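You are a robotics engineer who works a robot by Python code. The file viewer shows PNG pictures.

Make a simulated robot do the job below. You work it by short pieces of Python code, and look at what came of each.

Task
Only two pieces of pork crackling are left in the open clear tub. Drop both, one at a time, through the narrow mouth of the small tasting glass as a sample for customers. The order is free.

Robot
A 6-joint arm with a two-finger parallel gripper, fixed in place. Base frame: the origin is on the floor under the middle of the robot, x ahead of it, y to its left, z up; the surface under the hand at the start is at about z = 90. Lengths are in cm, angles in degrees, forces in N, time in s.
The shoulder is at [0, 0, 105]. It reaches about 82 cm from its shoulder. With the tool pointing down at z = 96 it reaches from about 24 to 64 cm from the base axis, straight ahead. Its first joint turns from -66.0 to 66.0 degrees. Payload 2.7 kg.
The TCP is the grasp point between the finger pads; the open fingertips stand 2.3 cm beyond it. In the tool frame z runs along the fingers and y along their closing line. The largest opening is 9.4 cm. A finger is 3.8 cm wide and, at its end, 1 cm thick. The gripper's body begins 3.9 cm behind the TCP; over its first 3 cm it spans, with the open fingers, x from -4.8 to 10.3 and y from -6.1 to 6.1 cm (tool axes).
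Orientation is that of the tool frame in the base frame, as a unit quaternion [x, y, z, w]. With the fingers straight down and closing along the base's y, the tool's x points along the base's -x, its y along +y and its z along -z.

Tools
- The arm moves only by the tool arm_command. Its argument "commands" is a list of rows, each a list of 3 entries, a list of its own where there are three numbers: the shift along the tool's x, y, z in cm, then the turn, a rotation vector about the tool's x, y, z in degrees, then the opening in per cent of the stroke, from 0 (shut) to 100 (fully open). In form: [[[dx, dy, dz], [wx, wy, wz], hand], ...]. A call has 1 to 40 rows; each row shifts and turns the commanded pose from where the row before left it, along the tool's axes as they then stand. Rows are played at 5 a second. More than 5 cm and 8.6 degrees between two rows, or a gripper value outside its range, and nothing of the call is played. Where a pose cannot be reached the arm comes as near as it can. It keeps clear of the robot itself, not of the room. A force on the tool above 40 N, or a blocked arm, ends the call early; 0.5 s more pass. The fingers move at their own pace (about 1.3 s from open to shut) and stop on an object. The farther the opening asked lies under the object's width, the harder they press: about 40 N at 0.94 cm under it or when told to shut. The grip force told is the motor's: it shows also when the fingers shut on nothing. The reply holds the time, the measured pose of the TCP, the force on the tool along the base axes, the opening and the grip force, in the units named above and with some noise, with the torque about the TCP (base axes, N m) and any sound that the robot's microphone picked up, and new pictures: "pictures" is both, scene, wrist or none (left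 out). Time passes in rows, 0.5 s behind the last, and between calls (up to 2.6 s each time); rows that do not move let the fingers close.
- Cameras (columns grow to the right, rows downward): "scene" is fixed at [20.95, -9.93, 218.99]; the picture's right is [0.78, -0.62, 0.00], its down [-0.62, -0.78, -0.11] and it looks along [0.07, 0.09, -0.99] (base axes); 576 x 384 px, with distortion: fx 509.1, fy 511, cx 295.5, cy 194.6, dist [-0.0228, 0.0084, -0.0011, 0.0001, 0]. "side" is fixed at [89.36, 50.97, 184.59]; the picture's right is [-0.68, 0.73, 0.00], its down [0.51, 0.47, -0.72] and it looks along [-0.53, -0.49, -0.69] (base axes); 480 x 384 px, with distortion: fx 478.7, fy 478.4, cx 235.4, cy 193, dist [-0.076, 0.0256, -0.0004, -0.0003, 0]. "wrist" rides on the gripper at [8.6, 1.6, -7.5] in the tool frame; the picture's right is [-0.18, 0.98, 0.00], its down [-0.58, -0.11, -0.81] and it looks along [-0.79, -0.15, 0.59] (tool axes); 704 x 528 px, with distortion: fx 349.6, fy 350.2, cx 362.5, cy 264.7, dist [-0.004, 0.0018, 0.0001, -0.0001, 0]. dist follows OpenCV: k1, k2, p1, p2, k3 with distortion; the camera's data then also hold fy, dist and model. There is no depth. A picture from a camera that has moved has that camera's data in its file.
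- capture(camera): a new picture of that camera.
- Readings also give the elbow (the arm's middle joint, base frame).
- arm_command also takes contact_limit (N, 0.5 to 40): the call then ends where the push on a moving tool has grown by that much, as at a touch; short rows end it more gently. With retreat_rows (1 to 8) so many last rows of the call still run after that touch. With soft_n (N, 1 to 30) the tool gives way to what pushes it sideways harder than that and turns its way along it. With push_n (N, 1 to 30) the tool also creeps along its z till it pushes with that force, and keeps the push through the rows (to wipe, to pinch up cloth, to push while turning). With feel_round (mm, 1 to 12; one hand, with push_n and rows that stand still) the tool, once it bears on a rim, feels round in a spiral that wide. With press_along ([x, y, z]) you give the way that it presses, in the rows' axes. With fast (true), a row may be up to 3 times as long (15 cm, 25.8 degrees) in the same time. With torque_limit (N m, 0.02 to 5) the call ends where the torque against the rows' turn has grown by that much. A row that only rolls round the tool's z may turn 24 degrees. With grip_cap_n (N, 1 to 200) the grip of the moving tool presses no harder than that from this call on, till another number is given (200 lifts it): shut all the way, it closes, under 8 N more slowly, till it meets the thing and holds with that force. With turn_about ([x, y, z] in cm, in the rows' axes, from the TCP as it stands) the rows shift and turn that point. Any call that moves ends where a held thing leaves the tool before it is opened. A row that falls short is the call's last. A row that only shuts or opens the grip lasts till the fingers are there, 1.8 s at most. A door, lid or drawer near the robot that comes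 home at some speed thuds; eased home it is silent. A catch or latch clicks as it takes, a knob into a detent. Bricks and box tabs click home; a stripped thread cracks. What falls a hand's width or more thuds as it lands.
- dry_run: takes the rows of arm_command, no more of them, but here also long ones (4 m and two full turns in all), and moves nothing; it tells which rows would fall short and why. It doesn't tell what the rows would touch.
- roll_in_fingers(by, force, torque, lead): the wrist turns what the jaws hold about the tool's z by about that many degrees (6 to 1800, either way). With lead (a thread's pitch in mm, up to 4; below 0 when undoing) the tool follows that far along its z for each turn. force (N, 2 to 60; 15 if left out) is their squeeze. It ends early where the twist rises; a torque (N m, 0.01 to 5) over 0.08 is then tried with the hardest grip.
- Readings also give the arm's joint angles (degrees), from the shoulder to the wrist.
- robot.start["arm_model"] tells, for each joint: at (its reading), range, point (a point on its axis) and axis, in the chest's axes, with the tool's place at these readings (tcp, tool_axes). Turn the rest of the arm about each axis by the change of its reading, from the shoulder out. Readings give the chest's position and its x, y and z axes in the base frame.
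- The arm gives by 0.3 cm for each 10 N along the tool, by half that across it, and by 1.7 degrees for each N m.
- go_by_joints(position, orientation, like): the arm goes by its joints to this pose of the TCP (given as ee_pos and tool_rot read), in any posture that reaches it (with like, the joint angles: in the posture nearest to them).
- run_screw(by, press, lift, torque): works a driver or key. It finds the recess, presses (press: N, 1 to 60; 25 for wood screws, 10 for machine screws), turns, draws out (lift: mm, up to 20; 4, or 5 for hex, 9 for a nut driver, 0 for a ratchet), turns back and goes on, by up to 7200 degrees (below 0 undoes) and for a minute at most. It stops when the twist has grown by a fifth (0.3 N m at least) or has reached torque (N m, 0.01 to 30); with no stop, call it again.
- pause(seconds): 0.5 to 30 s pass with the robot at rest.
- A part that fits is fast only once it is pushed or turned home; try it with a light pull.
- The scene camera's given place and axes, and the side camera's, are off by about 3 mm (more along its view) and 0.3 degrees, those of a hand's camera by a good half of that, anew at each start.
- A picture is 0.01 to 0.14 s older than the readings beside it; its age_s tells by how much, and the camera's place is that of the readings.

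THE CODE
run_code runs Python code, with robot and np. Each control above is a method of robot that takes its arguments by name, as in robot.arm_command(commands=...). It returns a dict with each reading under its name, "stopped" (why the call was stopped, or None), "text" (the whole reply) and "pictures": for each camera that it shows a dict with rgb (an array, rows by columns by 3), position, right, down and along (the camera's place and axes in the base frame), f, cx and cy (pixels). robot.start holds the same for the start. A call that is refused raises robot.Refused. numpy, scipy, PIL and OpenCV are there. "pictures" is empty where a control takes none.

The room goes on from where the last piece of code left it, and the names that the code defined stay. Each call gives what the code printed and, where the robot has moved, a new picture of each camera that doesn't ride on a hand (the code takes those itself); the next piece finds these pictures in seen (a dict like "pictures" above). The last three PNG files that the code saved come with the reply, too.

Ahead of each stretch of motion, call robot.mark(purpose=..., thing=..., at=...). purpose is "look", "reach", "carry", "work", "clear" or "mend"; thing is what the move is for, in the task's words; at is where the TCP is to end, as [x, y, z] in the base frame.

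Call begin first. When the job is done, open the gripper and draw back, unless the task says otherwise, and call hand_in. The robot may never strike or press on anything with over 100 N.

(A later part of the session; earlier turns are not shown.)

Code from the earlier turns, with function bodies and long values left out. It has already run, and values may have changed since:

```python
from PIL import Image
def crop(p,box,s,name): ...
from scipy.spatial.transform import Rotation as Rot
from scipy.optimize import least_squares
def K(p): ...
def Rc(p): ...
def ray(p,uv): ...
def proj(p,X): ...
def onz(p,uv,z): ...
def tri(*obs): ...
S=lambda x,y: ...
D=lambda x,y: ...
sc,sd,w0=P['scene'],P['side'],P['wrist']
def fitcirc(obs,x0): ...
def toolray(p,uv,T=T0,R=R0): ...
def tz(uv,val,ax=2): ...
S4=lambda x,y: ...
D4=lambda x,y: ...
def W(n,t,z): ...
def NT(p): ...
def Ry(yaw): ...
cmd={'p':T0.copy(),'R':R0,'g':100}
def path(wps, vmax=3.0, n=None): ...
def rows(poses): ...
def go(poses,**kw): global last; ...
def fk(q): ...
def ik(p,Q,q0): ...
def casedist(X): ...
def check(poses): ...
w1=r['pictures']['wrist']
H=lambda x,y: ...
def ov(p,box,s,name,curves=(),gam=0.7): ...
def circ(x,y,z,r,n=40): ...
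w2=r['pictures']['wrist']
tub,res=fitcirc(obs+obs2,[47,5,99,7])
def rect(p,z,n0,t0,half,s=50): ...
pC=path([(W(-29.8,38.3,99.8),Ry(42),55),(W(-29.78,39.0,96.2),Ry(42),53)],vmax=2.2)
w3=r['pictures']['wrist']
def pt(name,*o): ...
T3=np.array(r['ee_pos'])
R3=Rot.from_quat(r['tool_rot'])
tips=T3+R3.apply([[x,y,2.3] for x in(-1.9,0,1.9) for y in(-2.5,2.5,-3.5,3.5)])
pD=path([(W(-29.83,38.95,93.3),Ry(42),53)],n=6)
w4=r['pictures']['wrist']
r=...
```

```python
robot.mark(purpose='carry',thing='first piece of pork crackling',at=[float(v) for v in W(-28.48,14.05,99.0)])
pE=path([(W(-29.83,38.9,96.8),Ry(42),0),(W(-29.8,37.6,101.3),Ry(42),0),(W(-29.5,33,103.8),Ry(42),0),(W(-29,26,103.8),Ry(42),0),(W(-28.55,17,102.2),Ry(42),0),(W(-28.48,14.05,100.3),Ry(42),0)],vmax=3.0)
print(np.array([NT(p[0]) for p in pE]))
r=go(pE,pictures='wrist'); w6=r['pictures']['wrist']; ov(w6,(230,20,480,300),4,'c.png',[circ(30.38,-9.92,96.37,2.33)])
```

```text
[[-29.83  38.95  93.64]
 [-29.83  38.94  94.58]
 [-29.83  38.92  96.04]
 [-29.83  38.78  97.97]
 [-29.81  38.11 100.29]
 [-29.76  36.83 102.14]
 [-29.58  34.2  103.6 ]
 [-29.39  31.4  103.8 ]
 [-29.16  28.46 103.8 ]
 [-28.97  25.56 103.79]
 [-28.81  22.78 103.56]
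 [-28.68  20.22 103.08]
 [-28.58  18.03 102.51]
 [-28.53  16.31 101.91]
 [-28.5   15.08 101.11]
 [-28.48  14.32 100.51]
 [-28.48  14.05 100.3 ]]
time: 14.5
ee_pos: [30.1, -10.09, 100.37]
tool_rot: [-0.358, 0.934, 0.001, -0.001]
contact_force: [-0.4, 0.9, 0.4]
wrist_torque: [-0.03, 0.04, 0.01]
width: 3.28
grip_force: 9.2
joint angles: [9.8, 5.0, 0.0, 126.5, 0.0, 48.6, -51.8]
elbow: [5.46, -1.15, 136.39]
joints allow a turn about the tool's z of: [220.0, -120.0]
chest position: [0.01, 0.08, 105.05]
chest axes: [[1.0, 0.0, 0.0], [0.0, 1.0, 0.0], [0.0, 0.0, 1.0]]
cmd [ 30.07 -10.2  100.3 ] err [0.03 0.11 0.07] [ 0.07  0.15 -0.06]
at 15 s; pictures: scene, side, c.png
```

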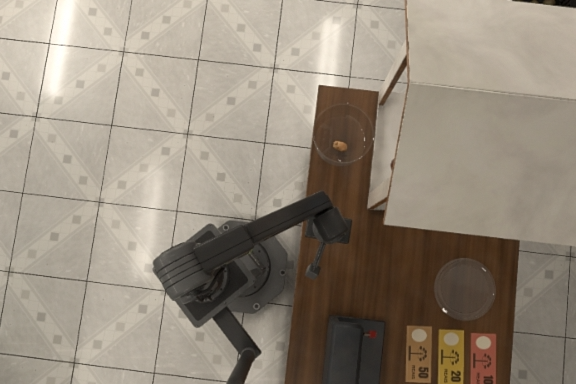

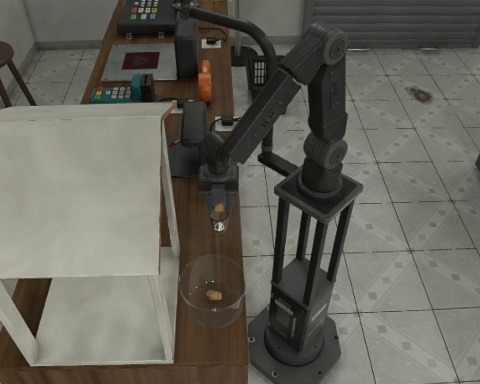

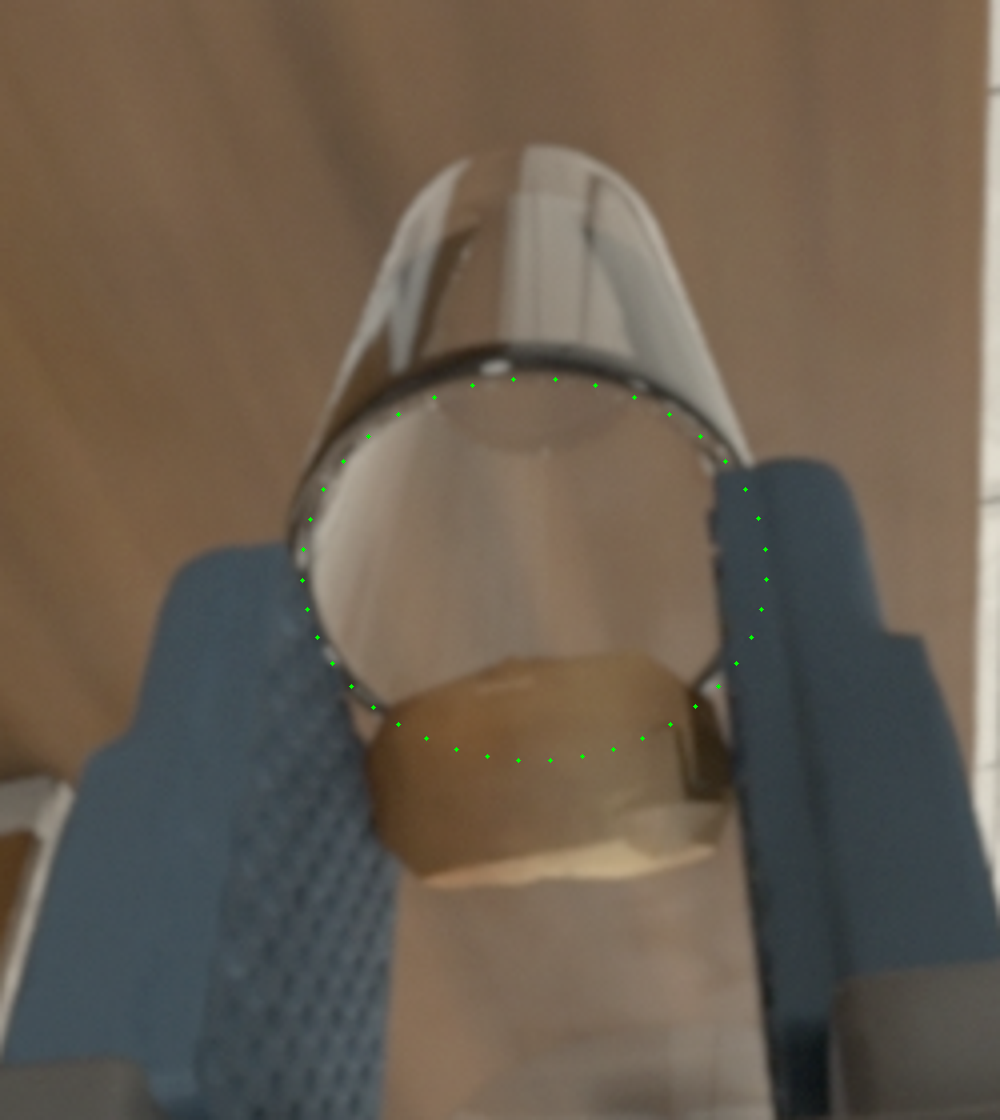

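```python
rr=robot.capture(camera='wrist'); w7=rr['pictures']['wrist']; print(rr['text'],w7['position'],w6['position'])
C=lambda x,y:(230+(x+.5)/4-.5,20+(y+.5)/4-.5)
rim6=[(530,358),(400,392),(325,465),(298,555),(330,657),(378,708),(640,385),(730,455),(712,678)]
o6=[(w6,C(*u)) for u in rim6]
G=lambda x,y:(330+(x+.5)/7-.5,30+(y+.5)/7-.5)
o1=[(w1,G(*u)) for u in [(420,340),(260,392),(180,470),(138,620),(190,770),(370,858),(520,833),(640,715),(668,600),(620,440),(540,372)]]
osc=[(sc,S(*u)) for u in [(218,832),(275,890),(218,948),(160,890)]];osd=[(sd,D(*u)) for u in [(415,101),(470,145),(415,187),(360,145)]]
for o in (o6,o1,o6+o1,o6+osc,o6+osd,o6+o1+osc+osd):
    x,res=fitcirc(o,[30.4,-9.9,96.4,2.3]); print(NT(x[:3]),x[3].round(2),np.abs(res).max().round(2))
T6=np.array(r['ee_pos']);R6=Rot.from_quat(r['tool_rot']);print('tcp',NT(T6))
for dz in(1.3,1.5,1.7): print(dz,NT(onz(w6,C(550,772),T6[2]-dz)))
ov(w7,(230,20,480,300),4,'c.png',[circ(30.38,-9.92,96.37,2.33)])
ov(seen['side'],(190,175,250,245),14,'a.png',[circ(30.38,-9.92,96.37,2.33,16),T6+R6.apply([[x,y,2.3] for x in(-1.9,) for y in(-1.65,1.65,-2.65,2.65)])],.6)
```

```text
taken [ 22.63 -14.67 107.9 ] [ 22.63 -14.67 107.9 ]
[-26.38   5.63 107.9 ] 0.0 0.0
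[-26.35   2.79 116.12] 0.0 0.0
[-28.61  14.77  95.78] 2.44 0.09
[-28.52  14.55  96.07] 2.38 0.15
[-28.51  14.38  96.31] 2.38 0.17
[-28.51  14.44  96.32] 2.37 0.23
tcp [-28.42  14.15 100.37]
1.3 [-28.31  14.31  99.07]
1.5 [-28.36  14.5   98.87]
1.7 [-28.4   14.7   98.67]
at 15 s; pictures: c.png, a.png
```

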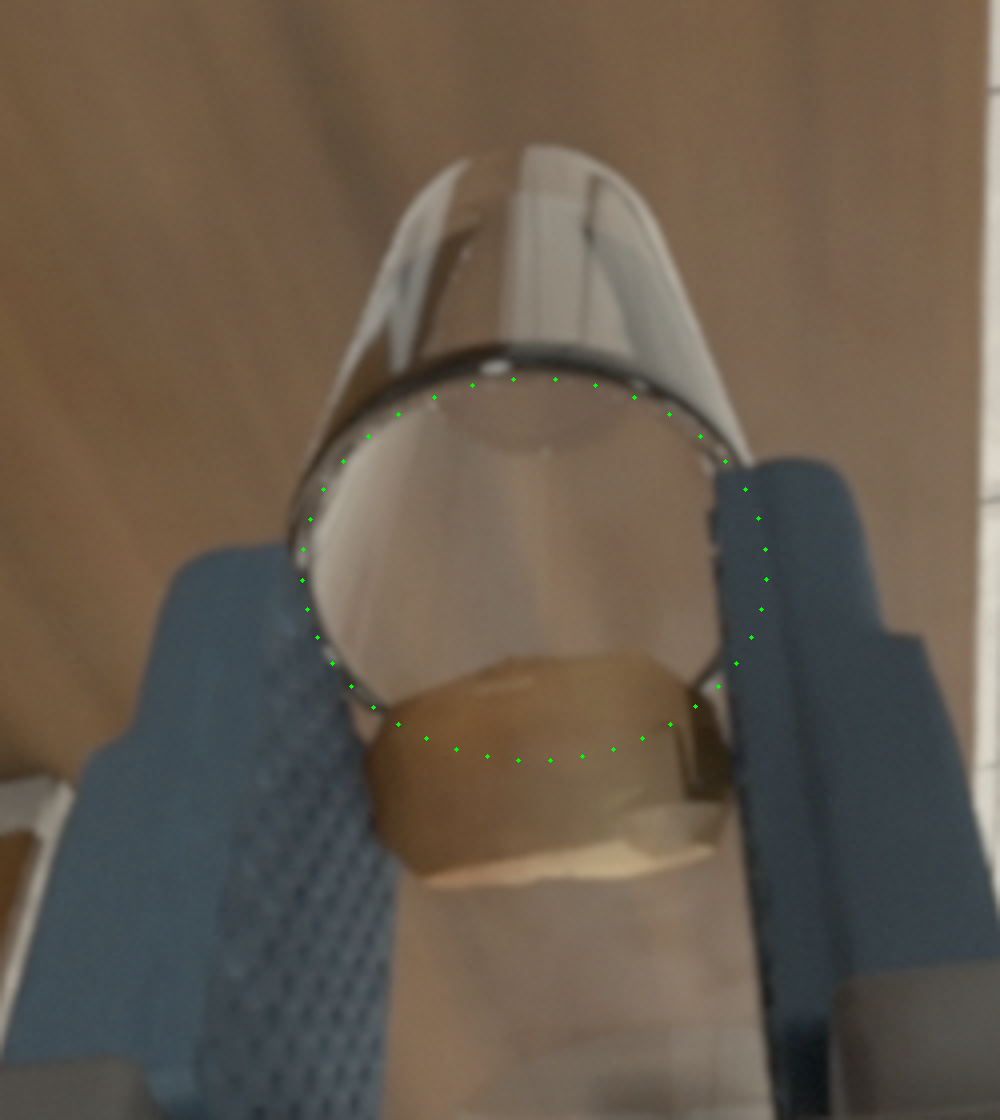

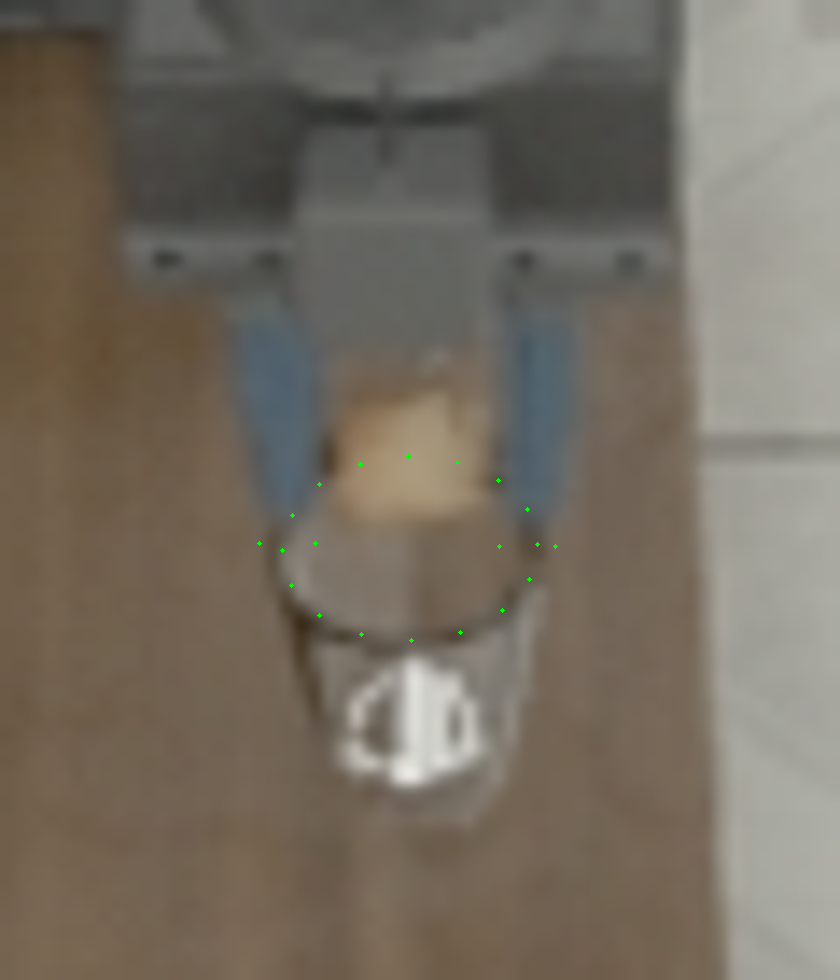

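```python
r=go(path([(W(-28.58,13.97,99.1),Ry(42),0)],n=4),contact_limit=4,pictures='wrist'); ov(r['pictures']['wrist'],(230,20,480,300),3,'b.png')
if not r['stopped']:
    robot.mark(purpose='clear',thing='first piece of pork crackling',at=[float(v) for v in cmd['p']])
    r=go([(cmd['p'],cmd['R'],56)],pictures='wrist'); w8=r['pictures']['wrist']; ov(w8,(230,20,480,300),4,'c.png')
    s=robot.capture(camera='side')['pictures']['side']; ov(s,(190,175,250,245),12,'a.png',[],.6)
```

```text
time: 15.7
ee_pos: [30.11, -10.3, 99.06]
tool_rot: [-0.358, 0.934, 0.001, -0.001]
contact_force: [-0.1, 0.0, 0.0]
wrist_torque: [0.0, 0.03, 0.01]
width: 3.28
grip_force: 8.7
joint angles: [10.1, 6.7, 0.0, 127.3, -0.1, 46.2, -52.0]
elbow: [6.66, -1.23, 136.57]
joints allow a turn about the tool's z of: [220.0, -120.0]
chest position: [0.01, 0.08, 105.05]
chest axes: [[1.0, 0.0, 0.0], [0.0, 1.0, 0.0], [0.0, 0.0, 1.0]]
cmd [ 30.09 -10.33  99.1 ] err [ 0.02  0.03 -0.04] [ 0.07  0.15 -0.06]
time: 16.5
ee_pos: [30.1, -10.28, 99.07]
tool_rot: [-0.357, 0.934, 0.001, -0.001]
contact_force: [0.4, 0.7, 0.0]
mean force: [-0.05, 0.0, 0.02]
wrist_torque: [-0.05, -0.02, 0.01]
width: 5.29
grip_force: 0.0
joint angles: [10.1, 6.6, 0.0, 127.3, -0.1, 46.2, -52.0]
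elbow: [6.66, -1.23, 136.57]
joints allow a turn about the tool's z of: [220.0, -120.0]
chest position: [0.01, 0.08, 105.05]
chest axes: [[1.0, 0.0, 0.0], [0.0, 1.0, 0.0], [0.0, 0.0, 1.0]]
cmd [ 30.09 -10.33  99.1 ] err [ 0.01  0.05 -0.03] [ 0.07  0.15 -0.16]
at 17 s; pictures: scene, side, b.png, c.png, a.png
```

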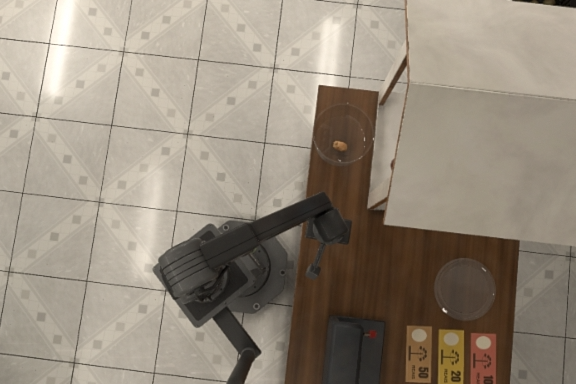

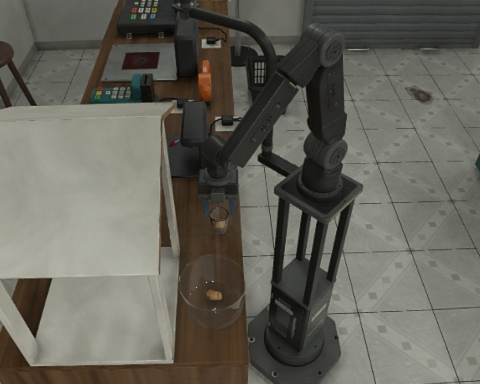

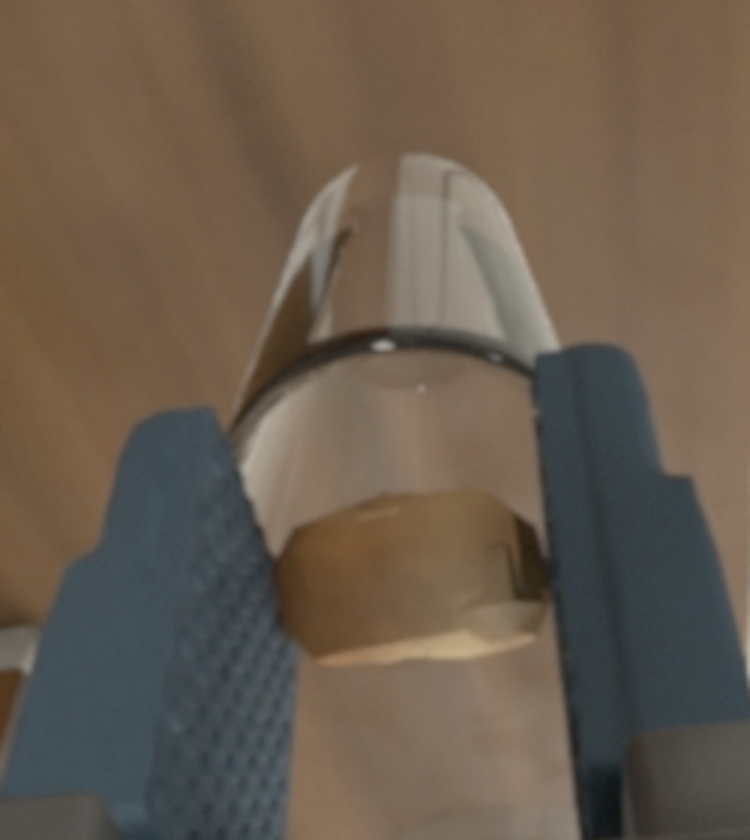

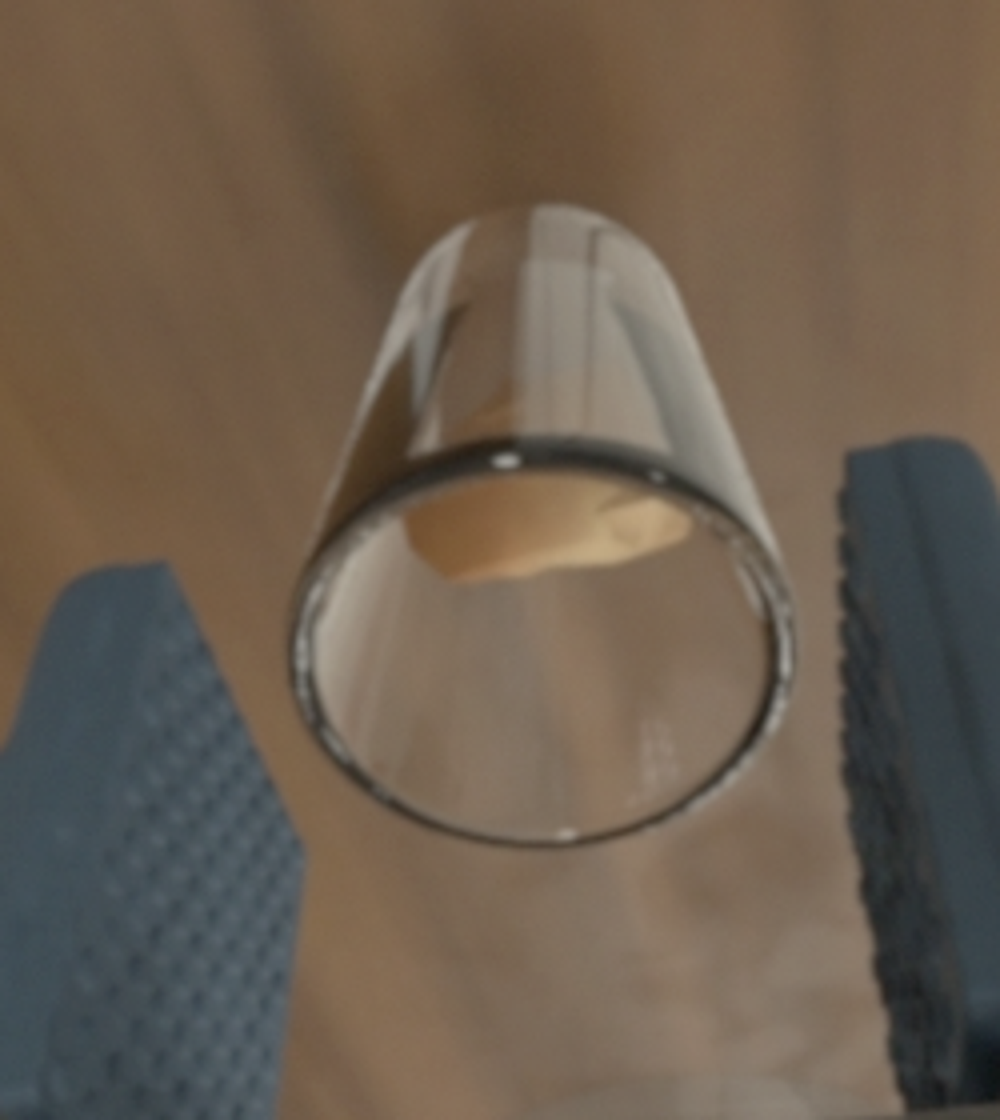

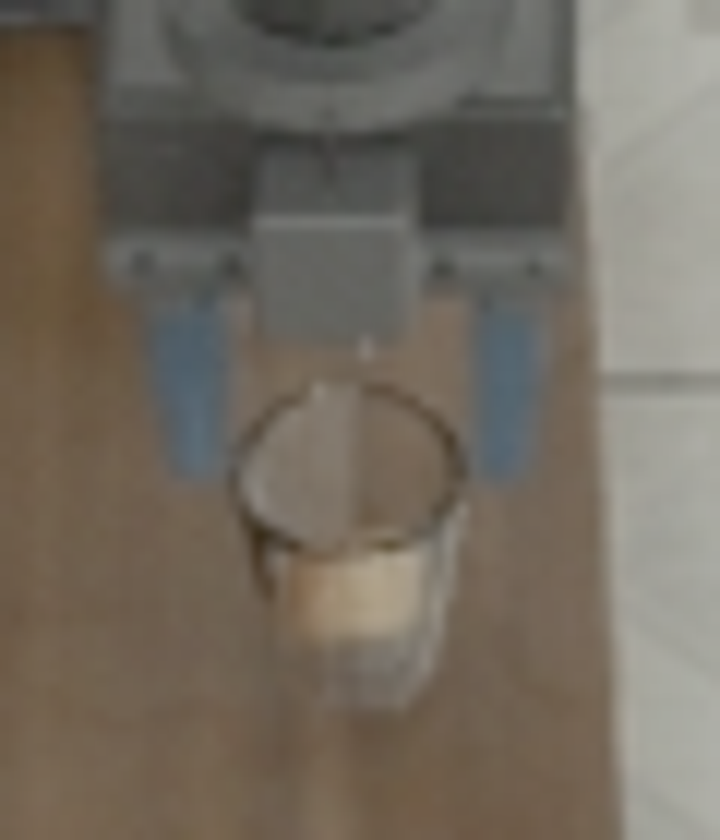

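```python
pt('piece in glass',(w8,C(548,480)),(s,(190+355/12-.5,175+585/12-.5)))
pt('near',(w3,H(650,150)),(sd,D(385,630)),(sc,S(302,397)))
robot.mark(purpose='reach',thing='second piece of pork crackling',at=[float(v) for v in W(-30.02,36.0,93.3)])
pF=path([(W(-28.6,15,101.2),Ry(42),56),(W(-28.9,21,103.3),Ry(41),56),(W(-29.5,29,103.6),Ry(40),56),(W(-29.9,34.3,102.3),Ry(38),56),(W(-30.0,35.9,99),Ry(38),56),(W(-30.02,36.0,96.0),Ry(38),56)],vmax=3.0)
print(np.array([NT(p[0]) for p in pF]))
r=go(pF,pictures='wrist'); w9=r['pictures']['wrist']
T9=np.array(r['ee_pos']);R9=Rot.from_quat(r['tool_rot']);print(NT(T9))
tips=T9+R9.apply([[x,y,T9[2]-91.7] for x in(-1.9,0,1.9) for y in(-2.6,0,2.6)])
ov(w9,(180,0,580,300),3,'c.png',[tips])
```

```text
piece in glass [-28.48  14.6   92.87] [0.03, 0.03]
near [-30.01  35.87  91.74] [0.07, 0.04, 0.06]
[[-28.58  14.09  99.49]
 [-28.59  14.51 100.52]
 [-28.61  15.42 101.54]
 [-28.69  17.22 102.44]
 [-28.83  19.76 103.14]
 [-28.99  22.43 103.39]
 [-29.21  25.27 103.53]
 [-29.44  28.16 103.6 ]
 [-29.66  31.1  103.39]
 [-29.86  33.74 102.61]
 [-29.96  35.23 101.13]
 [-30.    35.9   99.  ]
 [-30.01  35.98  97.44]
 [-30.02  36.    96.38]
 [-30.02  36.    96.  ]]
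time: 19.8
ee_pos: [46.64, 4.26, 96.03]
tool_rot: [-0.328, 0.945, 0.001, 0.001]
contact_force: [0.9, 0.8, -0.2]
wrist_torque: [0.01, -0.04, 0.01]
width: 5.29
grip_force: 0.1
joint angles: [-11.2, 32.3, 0.0, 95.2, 0.2, 52.4, -27.3]
elbow: [19.2, 3.97, 130.52]
joints allow a turn about the tool's z of: [200.0, -140.0]
chest position: [0.01, 0.08, 105.05]
chest axes: [[1.0, 0.0, 0.0], [0.0, 1.0, 0.0], [0.0, 0.0, 1.0]]
cmd [46.68  4.23 96.  ] err [-0.04  0.03  0.03] [ 0.15 -0.07  0.28]
[-29.97  35.99  96.03]
at 20 s; pictures: scene, side, c.png
```

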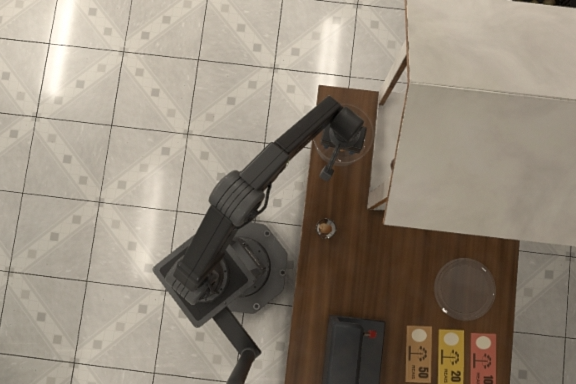

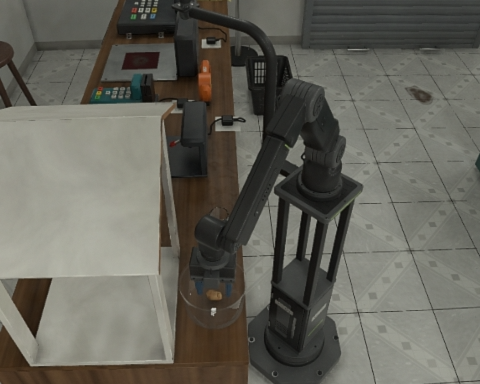

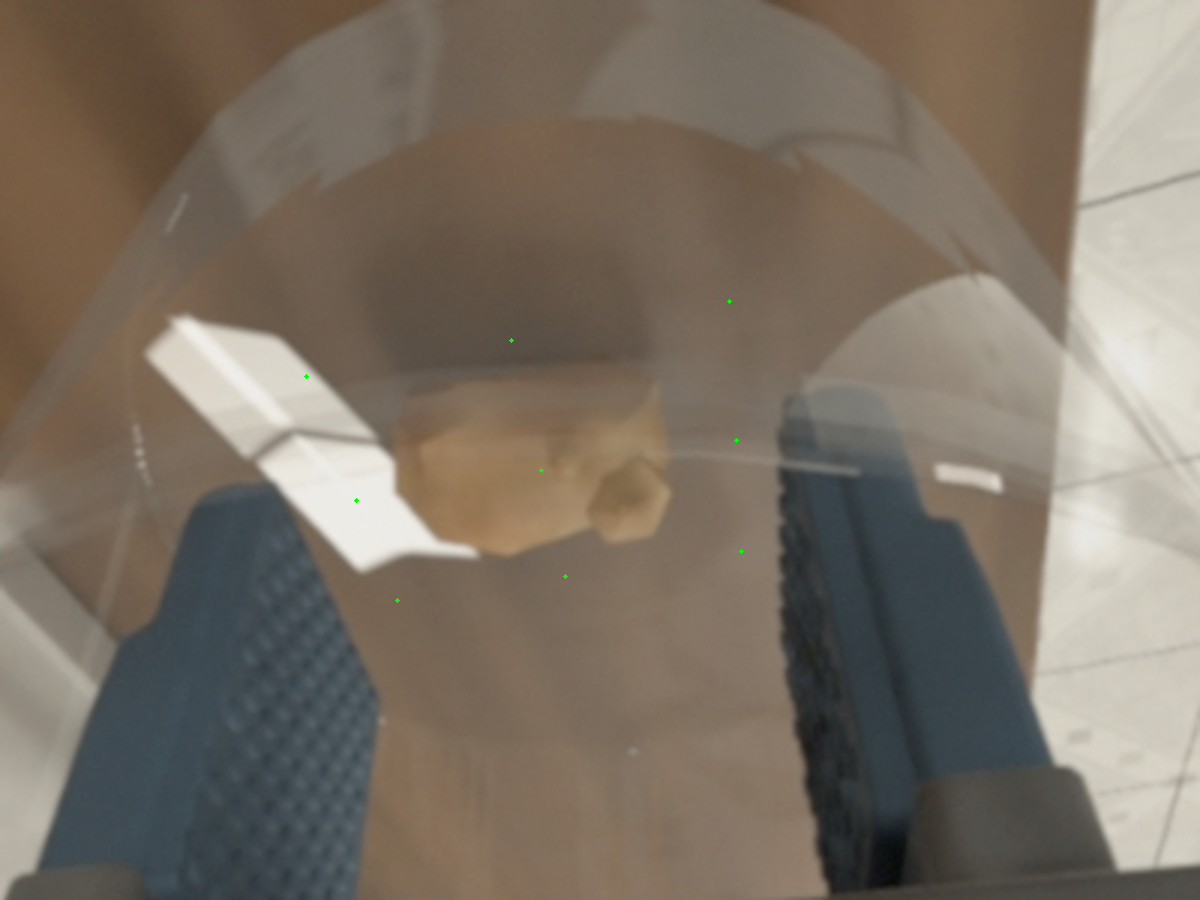

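```python
r=go(path([(W(-30.1,36.0,93.3),Ry(38),56)],n=6),contact_limit=4)
if not r['stopped']:
    r=go([(cmd['p'],cmd['R'],0)],grip_cap_n=7,pictures='wrist'); w10=r['pictures']['wrist']; ov(w10,(150,0,600,320),2,'c.png')
```

```text
time: 21.6
ee_pos: [46.74, 4.31, 93.32]
tool_rot: [-0.328, 0.945, 0.001, 0.001]
contact_force: [0.4, -0.9, -0.4]
wrist_torque: [0.0, 0.01, -0.03]
width: 5.29
grip_force: 0.0
joint angles: [-11.1, 35.2, 0.0, 96.1, 0.2, 48.6, -27.3]
elbow: [20.48, 4.28, 129.47]
joints allow a turn about the tool's z of: [200.0, -140.0]
chest position: [0.01, 0.08, 105.05]
chest axes: [[1.0, 0.0, 0.0], [0.0, 1.0, 0.0], [0.0, 0.0, 1.0]]
cmd [46.74  4.17 93.3 ] err [0.   0.14 0.02] [ 0.15 -0.07  0.28]
time: 23.2
ee_pos: [46.7, 4.22, 93.36]
tool_rot: [-0.328, 0.945, 0.001, 0.001]
contact_force: [-1.0, -0.7, -0.6]
mean force: [-0.16, -0.15, 0.18]
wrist_torque: [0.02, 0.04, -0.02]
width: 3.54
grip_force: 5.4
joint angles: [-11.0, 35.2, 0.0, 96.1, 0.3, 48.6, -27.5]
elbow: [20.48, 4.28, 129.47]
joints allow a turn about the tool's z of: [200.0, -140.0]
chest position: [0.01, 0.08, 105.05]
chest axes: [[1.0, 0.0, 0.0], [0.0, 1.0, 0.0], [0.0, 0.0, 1.0]]
cmd [46.74  4.17 93.3 ] err [-0.04  0.05  0.06] [ 0.15 -0.07  0.28]
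at 23 s; pictures: scene, side, c.png
```

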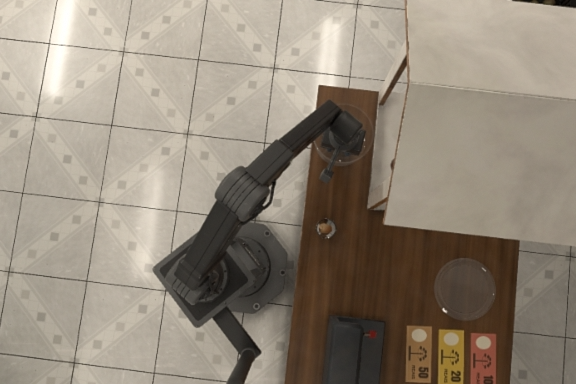

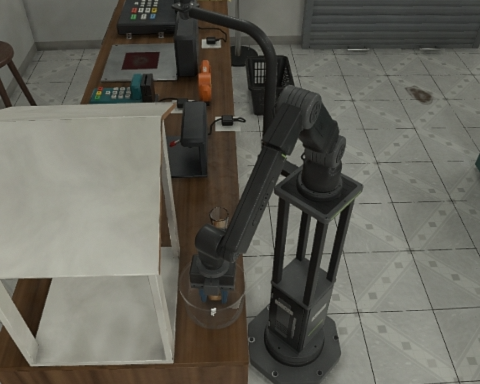

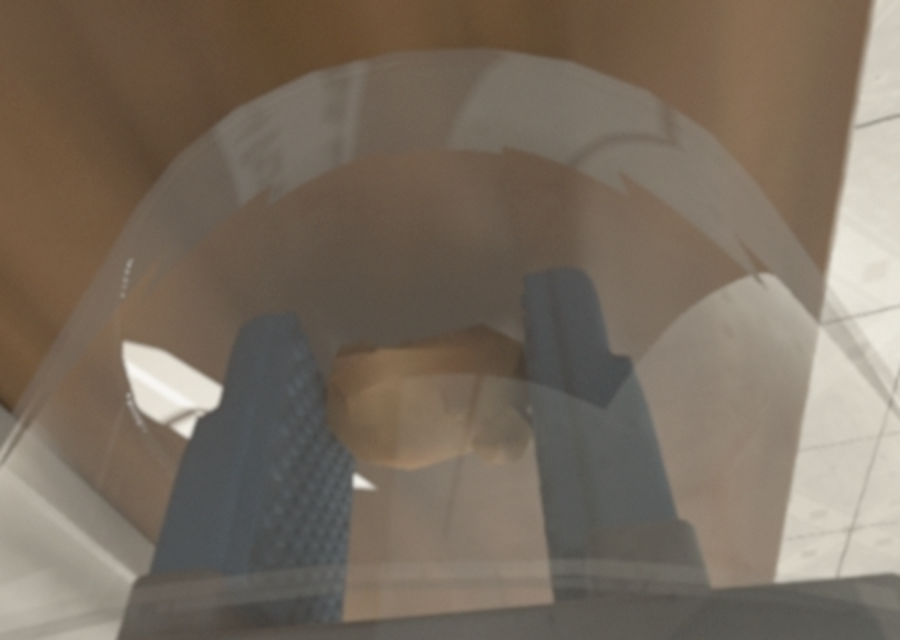

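```python
robot.mark(purpose='carry',thing='second piece of pork crackling',at=[float(v) for v in W(-28.55,14.55,99.1)])
pG=path([(W(-30.1,36.0,97.5),Ry(38),0),(W(-30.0,35.2,101.6),Ry(38),0),(W(-29.6,31.5,103.8),Ry(38),0),(W(-29,25.5,103.8),Ry(38),0),(W(-28.6,17.3,102.2),Ry(38),0),(W(-28.55,14.55,100.3),Ry(38),0)],vmax=2.8)
print(np.array([NT(p[0]) for p in pG]))
r=go(pG,pictures='wrist'); w11=r['pictures']['wrist']; gl=W(-28.51,14.42,96.31); ov(w11,(230,20,480,300),4,'c.png',[circ(*gl,2.37)])
s=robot.capture(camera='side')['pictures']['side']; ov(s,(190,175,250,245),12,'a.png',[],.6)
```

```text
[[-30.1   36.    93.61]
 [-30.1   36.    94.47]
 [-30.1   36.    95.82]
 [-30.1   36.    97.56]
 [-30.07  35.75  99.78]
 [-29.99  35.08 101.82]
 [-29.76  32.98 103.43]
 [-29.48  30.39 103.8 ]
 [-29.19  27.69 103.8 ]
 [-28.97  25.03 103.79]
 [-28.82  22.47 103.54]
 [-28.7   20.12 103.05]
 [-28.62  18.13 102.48]
 [-28.58  16.58 101.87]
 [-28.56  15.47 101.08]
 [-28.55  14.79 100.51]
 [-28.55  14.55 100.3 ]]
time: 26.9
ee_pos: [30.53, -9.89, 100.3]
tool_rot: [-0.328, 0.945, -0.001, 0.0]
contact_force: [-0.3, 0.8, 0.2]
wrist_torque: [0.0, -0.01, -0.01]
width: 3.54
grip_force: 5.0
joint angles: [9.2, 5.5, 0.0, 125.9, -0.1, 48.7, -47.5]
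elbow: [5.81, -1.03, 136.39]
joints allow a turn about the tool's z of: [220.0, -120.0]
chest position: [0.01, 0.08, 105.05]
chest axes: [[1.0, 0.0, 0.0], [0.0, 1.0, 0.0], [0.0, 0.0, 1.0]]
cmd [ 30.48  -9.9  100.3 ] err [0.05 0.01 0.  ] [-0.11 -0.04  0.28]
at 27 s; pictures: scene, side, c.png, a.png
```

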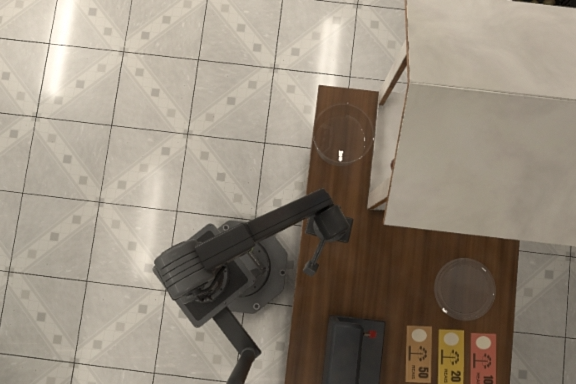

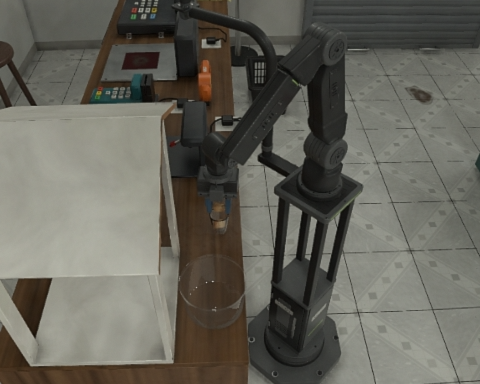

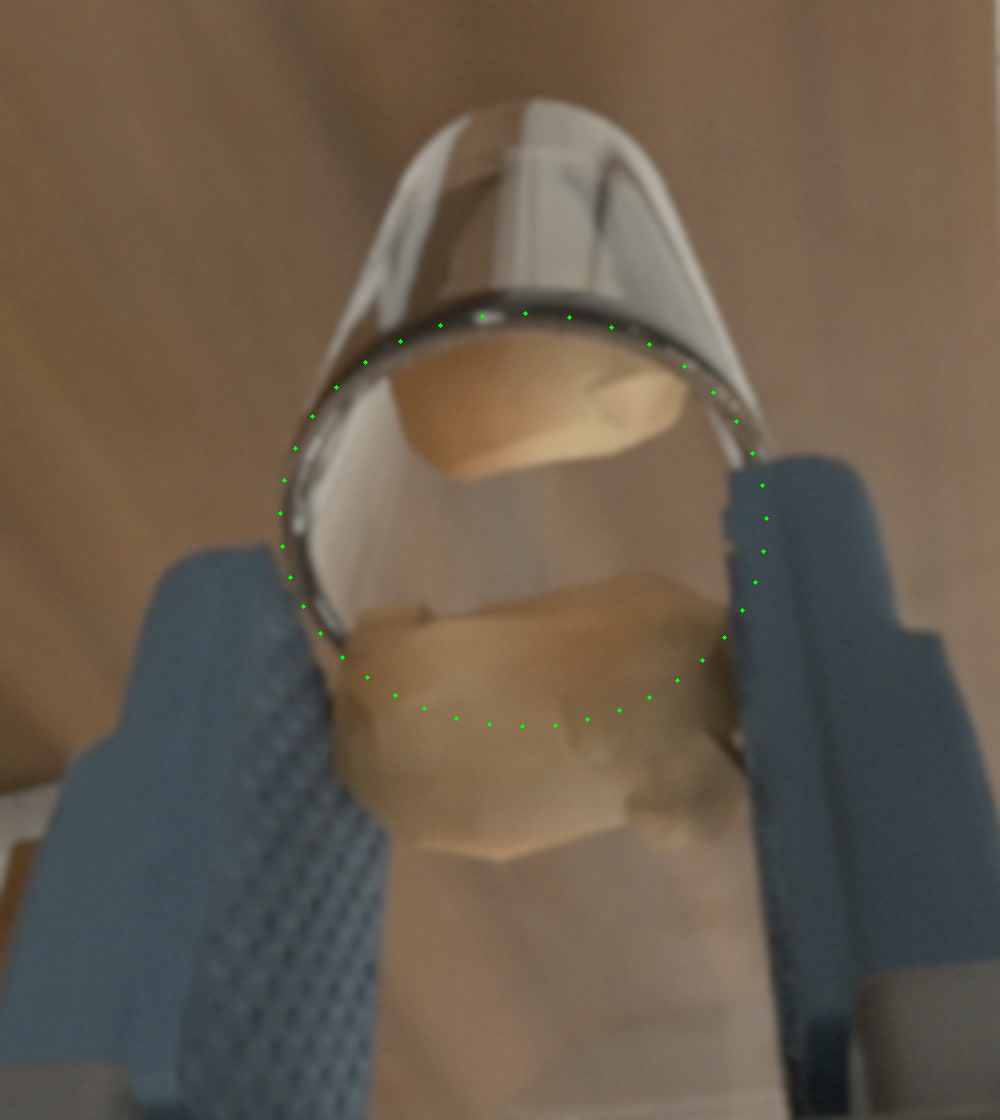

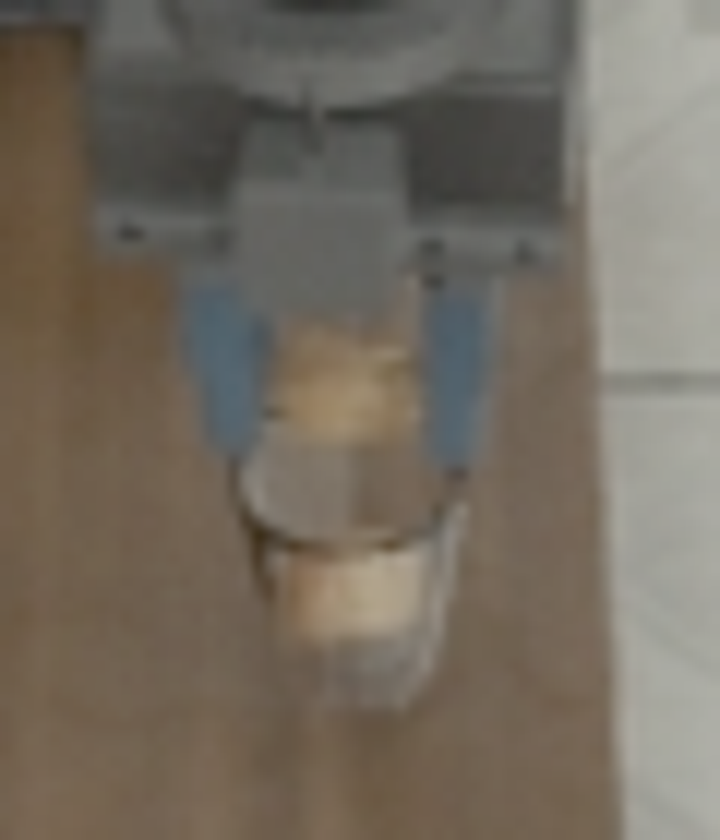

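```python
T=np.array(r['ee_pos']);print(NT(T))
for dz in(1.4,1.6,1.8): print(dz,NT(onz(w11,C(540,722),T[2]-dz)))
q=np.array([onz(w11,C(*u),96.31) for u in [(530,306),(400,345),(325,425),(295,520),(330,625),(630,328),(715,390),(755,455)]])
x=least_squares(lambda x:np.hypot(q[:,0]-x[0],q[:,1]-x[1])-2.34,[30.4,-9.9]);print(NT(np.r_[x.x,96.31]),x.fun)
pt('piece',(w11,C(540,722)),(s,(190+345/12-.5,175+383/12-.5)))
```

```text
[-28.58  14.59 100.3 ]
1.4 [-28.32  14.35  98.9 ]
1.6 [-28.38  14.53  98.7 ]
1.8 [-28.43  14.71  98.5 ]
[-28.41  14.41  96.31] [ 0.05  0.01 -0.05 -0.02 -0.01  0.01 -0.04 -0.06]
piece [-28.46  14.38  98.86] [0.12, 0.12]
at 27 s; pictures: none, as the robot has not moved
```

```python
r=go(path([(W(-28.53,14.48,99.05),Ry(38),0)],n=4),contact_limit=4,pictures='wrist'); ov(r['pictures']['wrist'],(230,20,480,300),3,'b.png')
if not r['stopped']:
    robot.mark(purpose='clear',thing='second piece of pork crackling',at=[float(v) for v in cmd['p']])
    r=go([(cmd['p'],cmd['R'],60)],pictures='wrist'); w12=r['pictures']['wrist']; ov(w12,(230,20,480,300),4,'c.png')
    s=robot.capture(camera='side')['pictures']['side']; ov(s,(190,175,250,245),12,'a.png',[],.6)
```

```text
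time: 28.3
ee_pos: [30.64, -9.87, 99.13]
tool_rot: [-0.328, 0.945, -0.001, 0.0]
contact_force: [0.7, -0.1, -0.1]
wrist_torque: [-0.02, 0.02, -0.01]
width: 3.54
grip_force: 5.5
joint angles: [9.2, 7.0, 0.0, 126.9, -0.1, 46.2, -47.4]
elbow: [6.44, -1.19, 136.32]
joints allow a turn about the tool's z of: [220.0, -120.0]
chest position: [0.01, 0.08, 105.05]
chest axes: [[1.0, 0.0, 0.0], [0.0, 1.0, 0.0], [0.0, 0.0, 1.0]]
cmd [30.41 -9.93 99.05] err [0.23 0.06 0.08] [-0.11 -0.04  0.28]
time: 29.2
ee_pos: [30.64, -9.86, 99.13]
tool_rot: [-0.328, 0.945, -0.001, 0.0]
contact_force: [0.2, 1.2, 0.1]
mean force: [-0.42, 0.02, 0.05]
wrist_torque: [0.01, 0.02, 0.01]
width: 5.6
grip_force: 0.1
joint angles: [9.2, 7.0, 0.0, 126.9, -0.1, 46.2, -47.4]
elbow: [6.44, -1.19, 136.32]
joints allow a turn about the tool's z of: [220.0, -120.0]
chest position: [0.01, 0.08, 105.05]
chest axes: [[1.0, 0.0, 0.0], [0.0, 1.0, 0.0], [0.0, 0.0, 1.0]]
cmd [30.41 -9.93 99.05] err [0.23 0.07 0.08] [-0.11 -0.04  0.28]
at 29 s; pictures: scene, side, b.png, c.png, a.png
```

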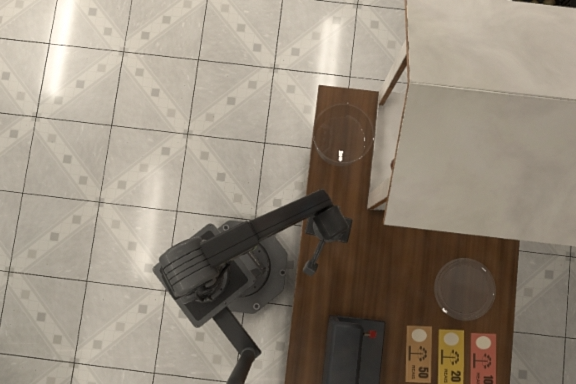

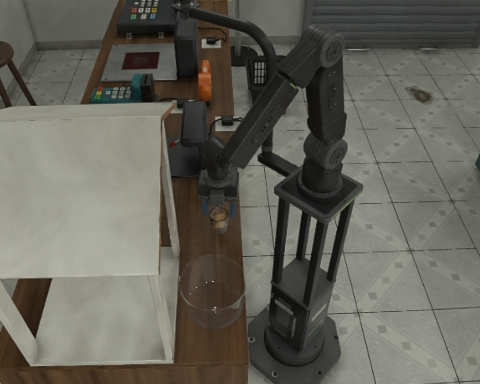

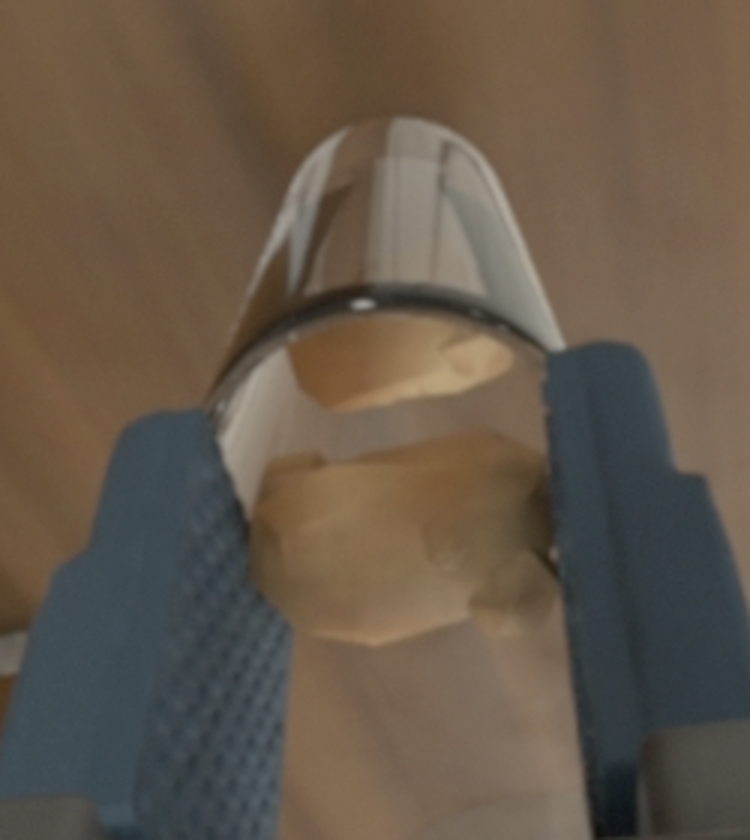

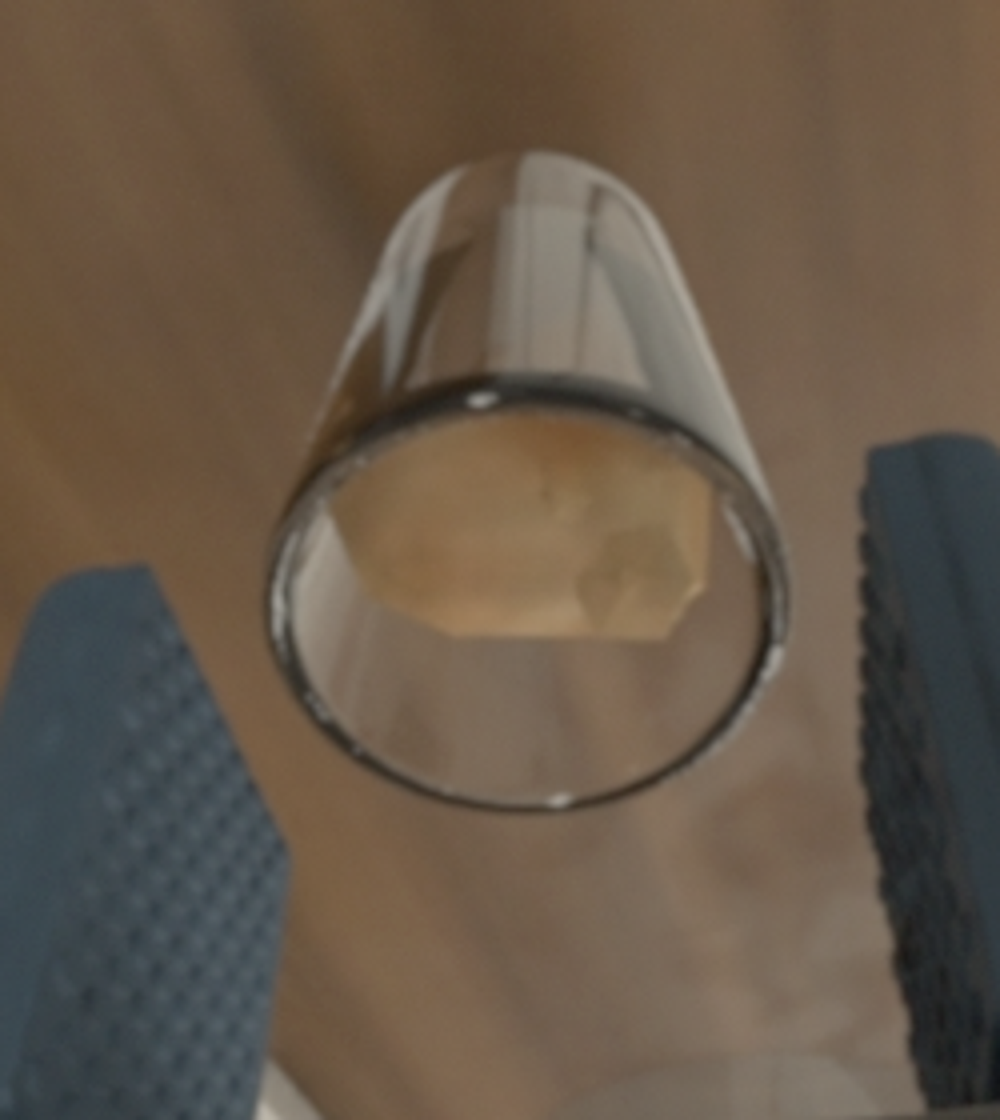

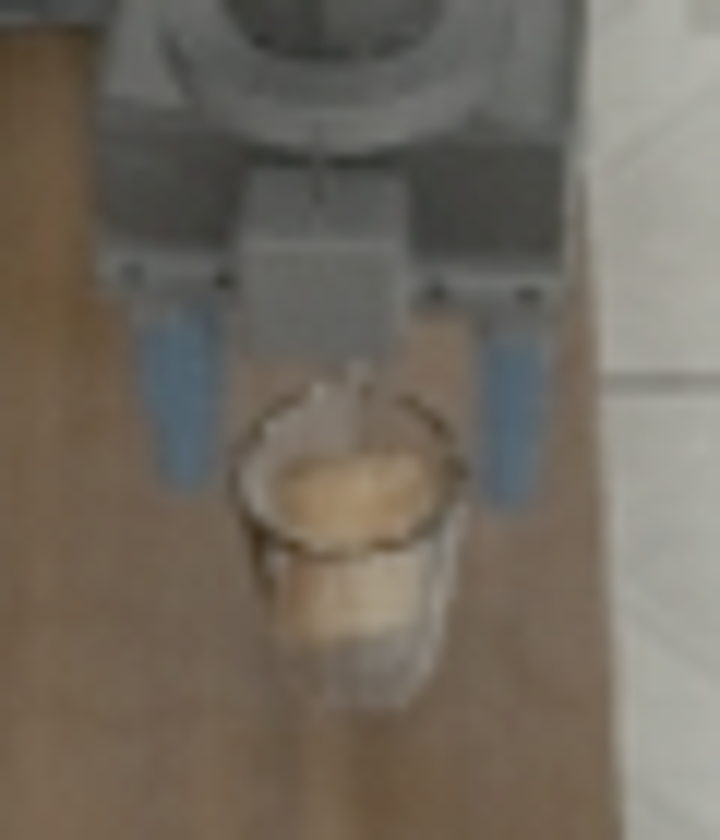

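```python
pt('top piece',(w12,C(520,515)),(s,(190+355/12-.5,175+512/12-.5)))
end=W(-28.0,9.5,111)
pH=path([(W(-28.45,14.2,102.5),Ry(38),75),(end,Ry(38),100)],vmax=2.6)
check(pH)
robot.mark(purpose='clear',thing='small tasting glass',at=[float(v) for v in end])
r=go(pH,pictures='wrist'); ov(r['pictures']['wrist'],(280,30,500,300),4,'c.png')
s=robot.capture(camera='side')['pictures']['side']; ov(s,(150,190,280,350),6,'a.png',[circ(*tub)],.7)
s2=robot.capture(camera='scene')['pictures']['scene']; ov(s2,(290,80,420,260),5,'b.png',[circ(*tub)],.7)
```

```text
top piece [-28.52  14.18  94.75] [0.06, 0.06]
[30.4  -9.93 99.63] [  9.   6.   0. 127.  -0.  47. -47.] [np.float64(8.6), np.float64(7.5), np.float64(6.0)]
[ 30.3   -9.99 101.14] [  9.   4.   0. 126.  -0.  50. -47.] [np.float64(8.7), np.float64(7.6), np.float64(6.1)]
[ 30.07 -10.14 103.17] [ 10.   2.  -0. 124.  -0.  54. -48.] [np.float64(8.8), np.float64(6.8), np.float64(6.3)]
[ 29.52 -10.56 105.39] [ 11.  -1.  -0. 123.  -0.  58. -49.] [np.float64(8.4), np.float64(5.2), np.float64(6.9)]
[ 28.65 -11.28 107.54] [ 12.  -4.  -0. 121.  -0.  62. -50.] [np.float64(7.3), np.float64(4.5), np.float64(8.0)]
[ 27.66 -12.11 109.34] [ 14.  -6.   0. 120.  -0.  66. -52.] [np.float64(6.9), np.float64(5.0), np.float64(9.0)]
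[ 26.85 -12.8  110.55] [ 16.  -7.   0. 119.  -0.  68. -54.] [np.float64(6.9), np.float64(5.4), np.float64(9.7)]
[ 26.52 -13.08 111.  ] [ 17.  -8.   0. 119.  -0.  69. -55.] [np.float64(7.0), np.float64(5.7), np.float64(9.7)]
time: 31.3
ee_pos: [26.71, -13.04, 111.01]
tool_rot: [-0.327, 0.945, -0.001, 0.001]
contact_force: [0.0, -0.5, 0.4]
wrist_torque: [-0.01, 0.02, 0.03]
width: 9.25
grip_force: 0.0
joint angles: [16.8, -8.1, 0.0, 119.2, 0.0, 68.7, -55.1]
elbow: [-1.54, 0.41, 137.31]
joints allow a turn about the tool's z of: [220.0, -110.0]
chest position: [0.01, 0.08, 105.05]
chest axes: [[1.0, 0.0, 0.0], [0.0, 1.0, 0.0], [0.0, 0.0, 1.0]]
cmd [ 26.52 -13.08 111.  ] err [0.19 0.04 0.01] [-0.07 -0.15  0.17]
at 31 s; pictures: scene, side, c.png, a.png, b.png
```

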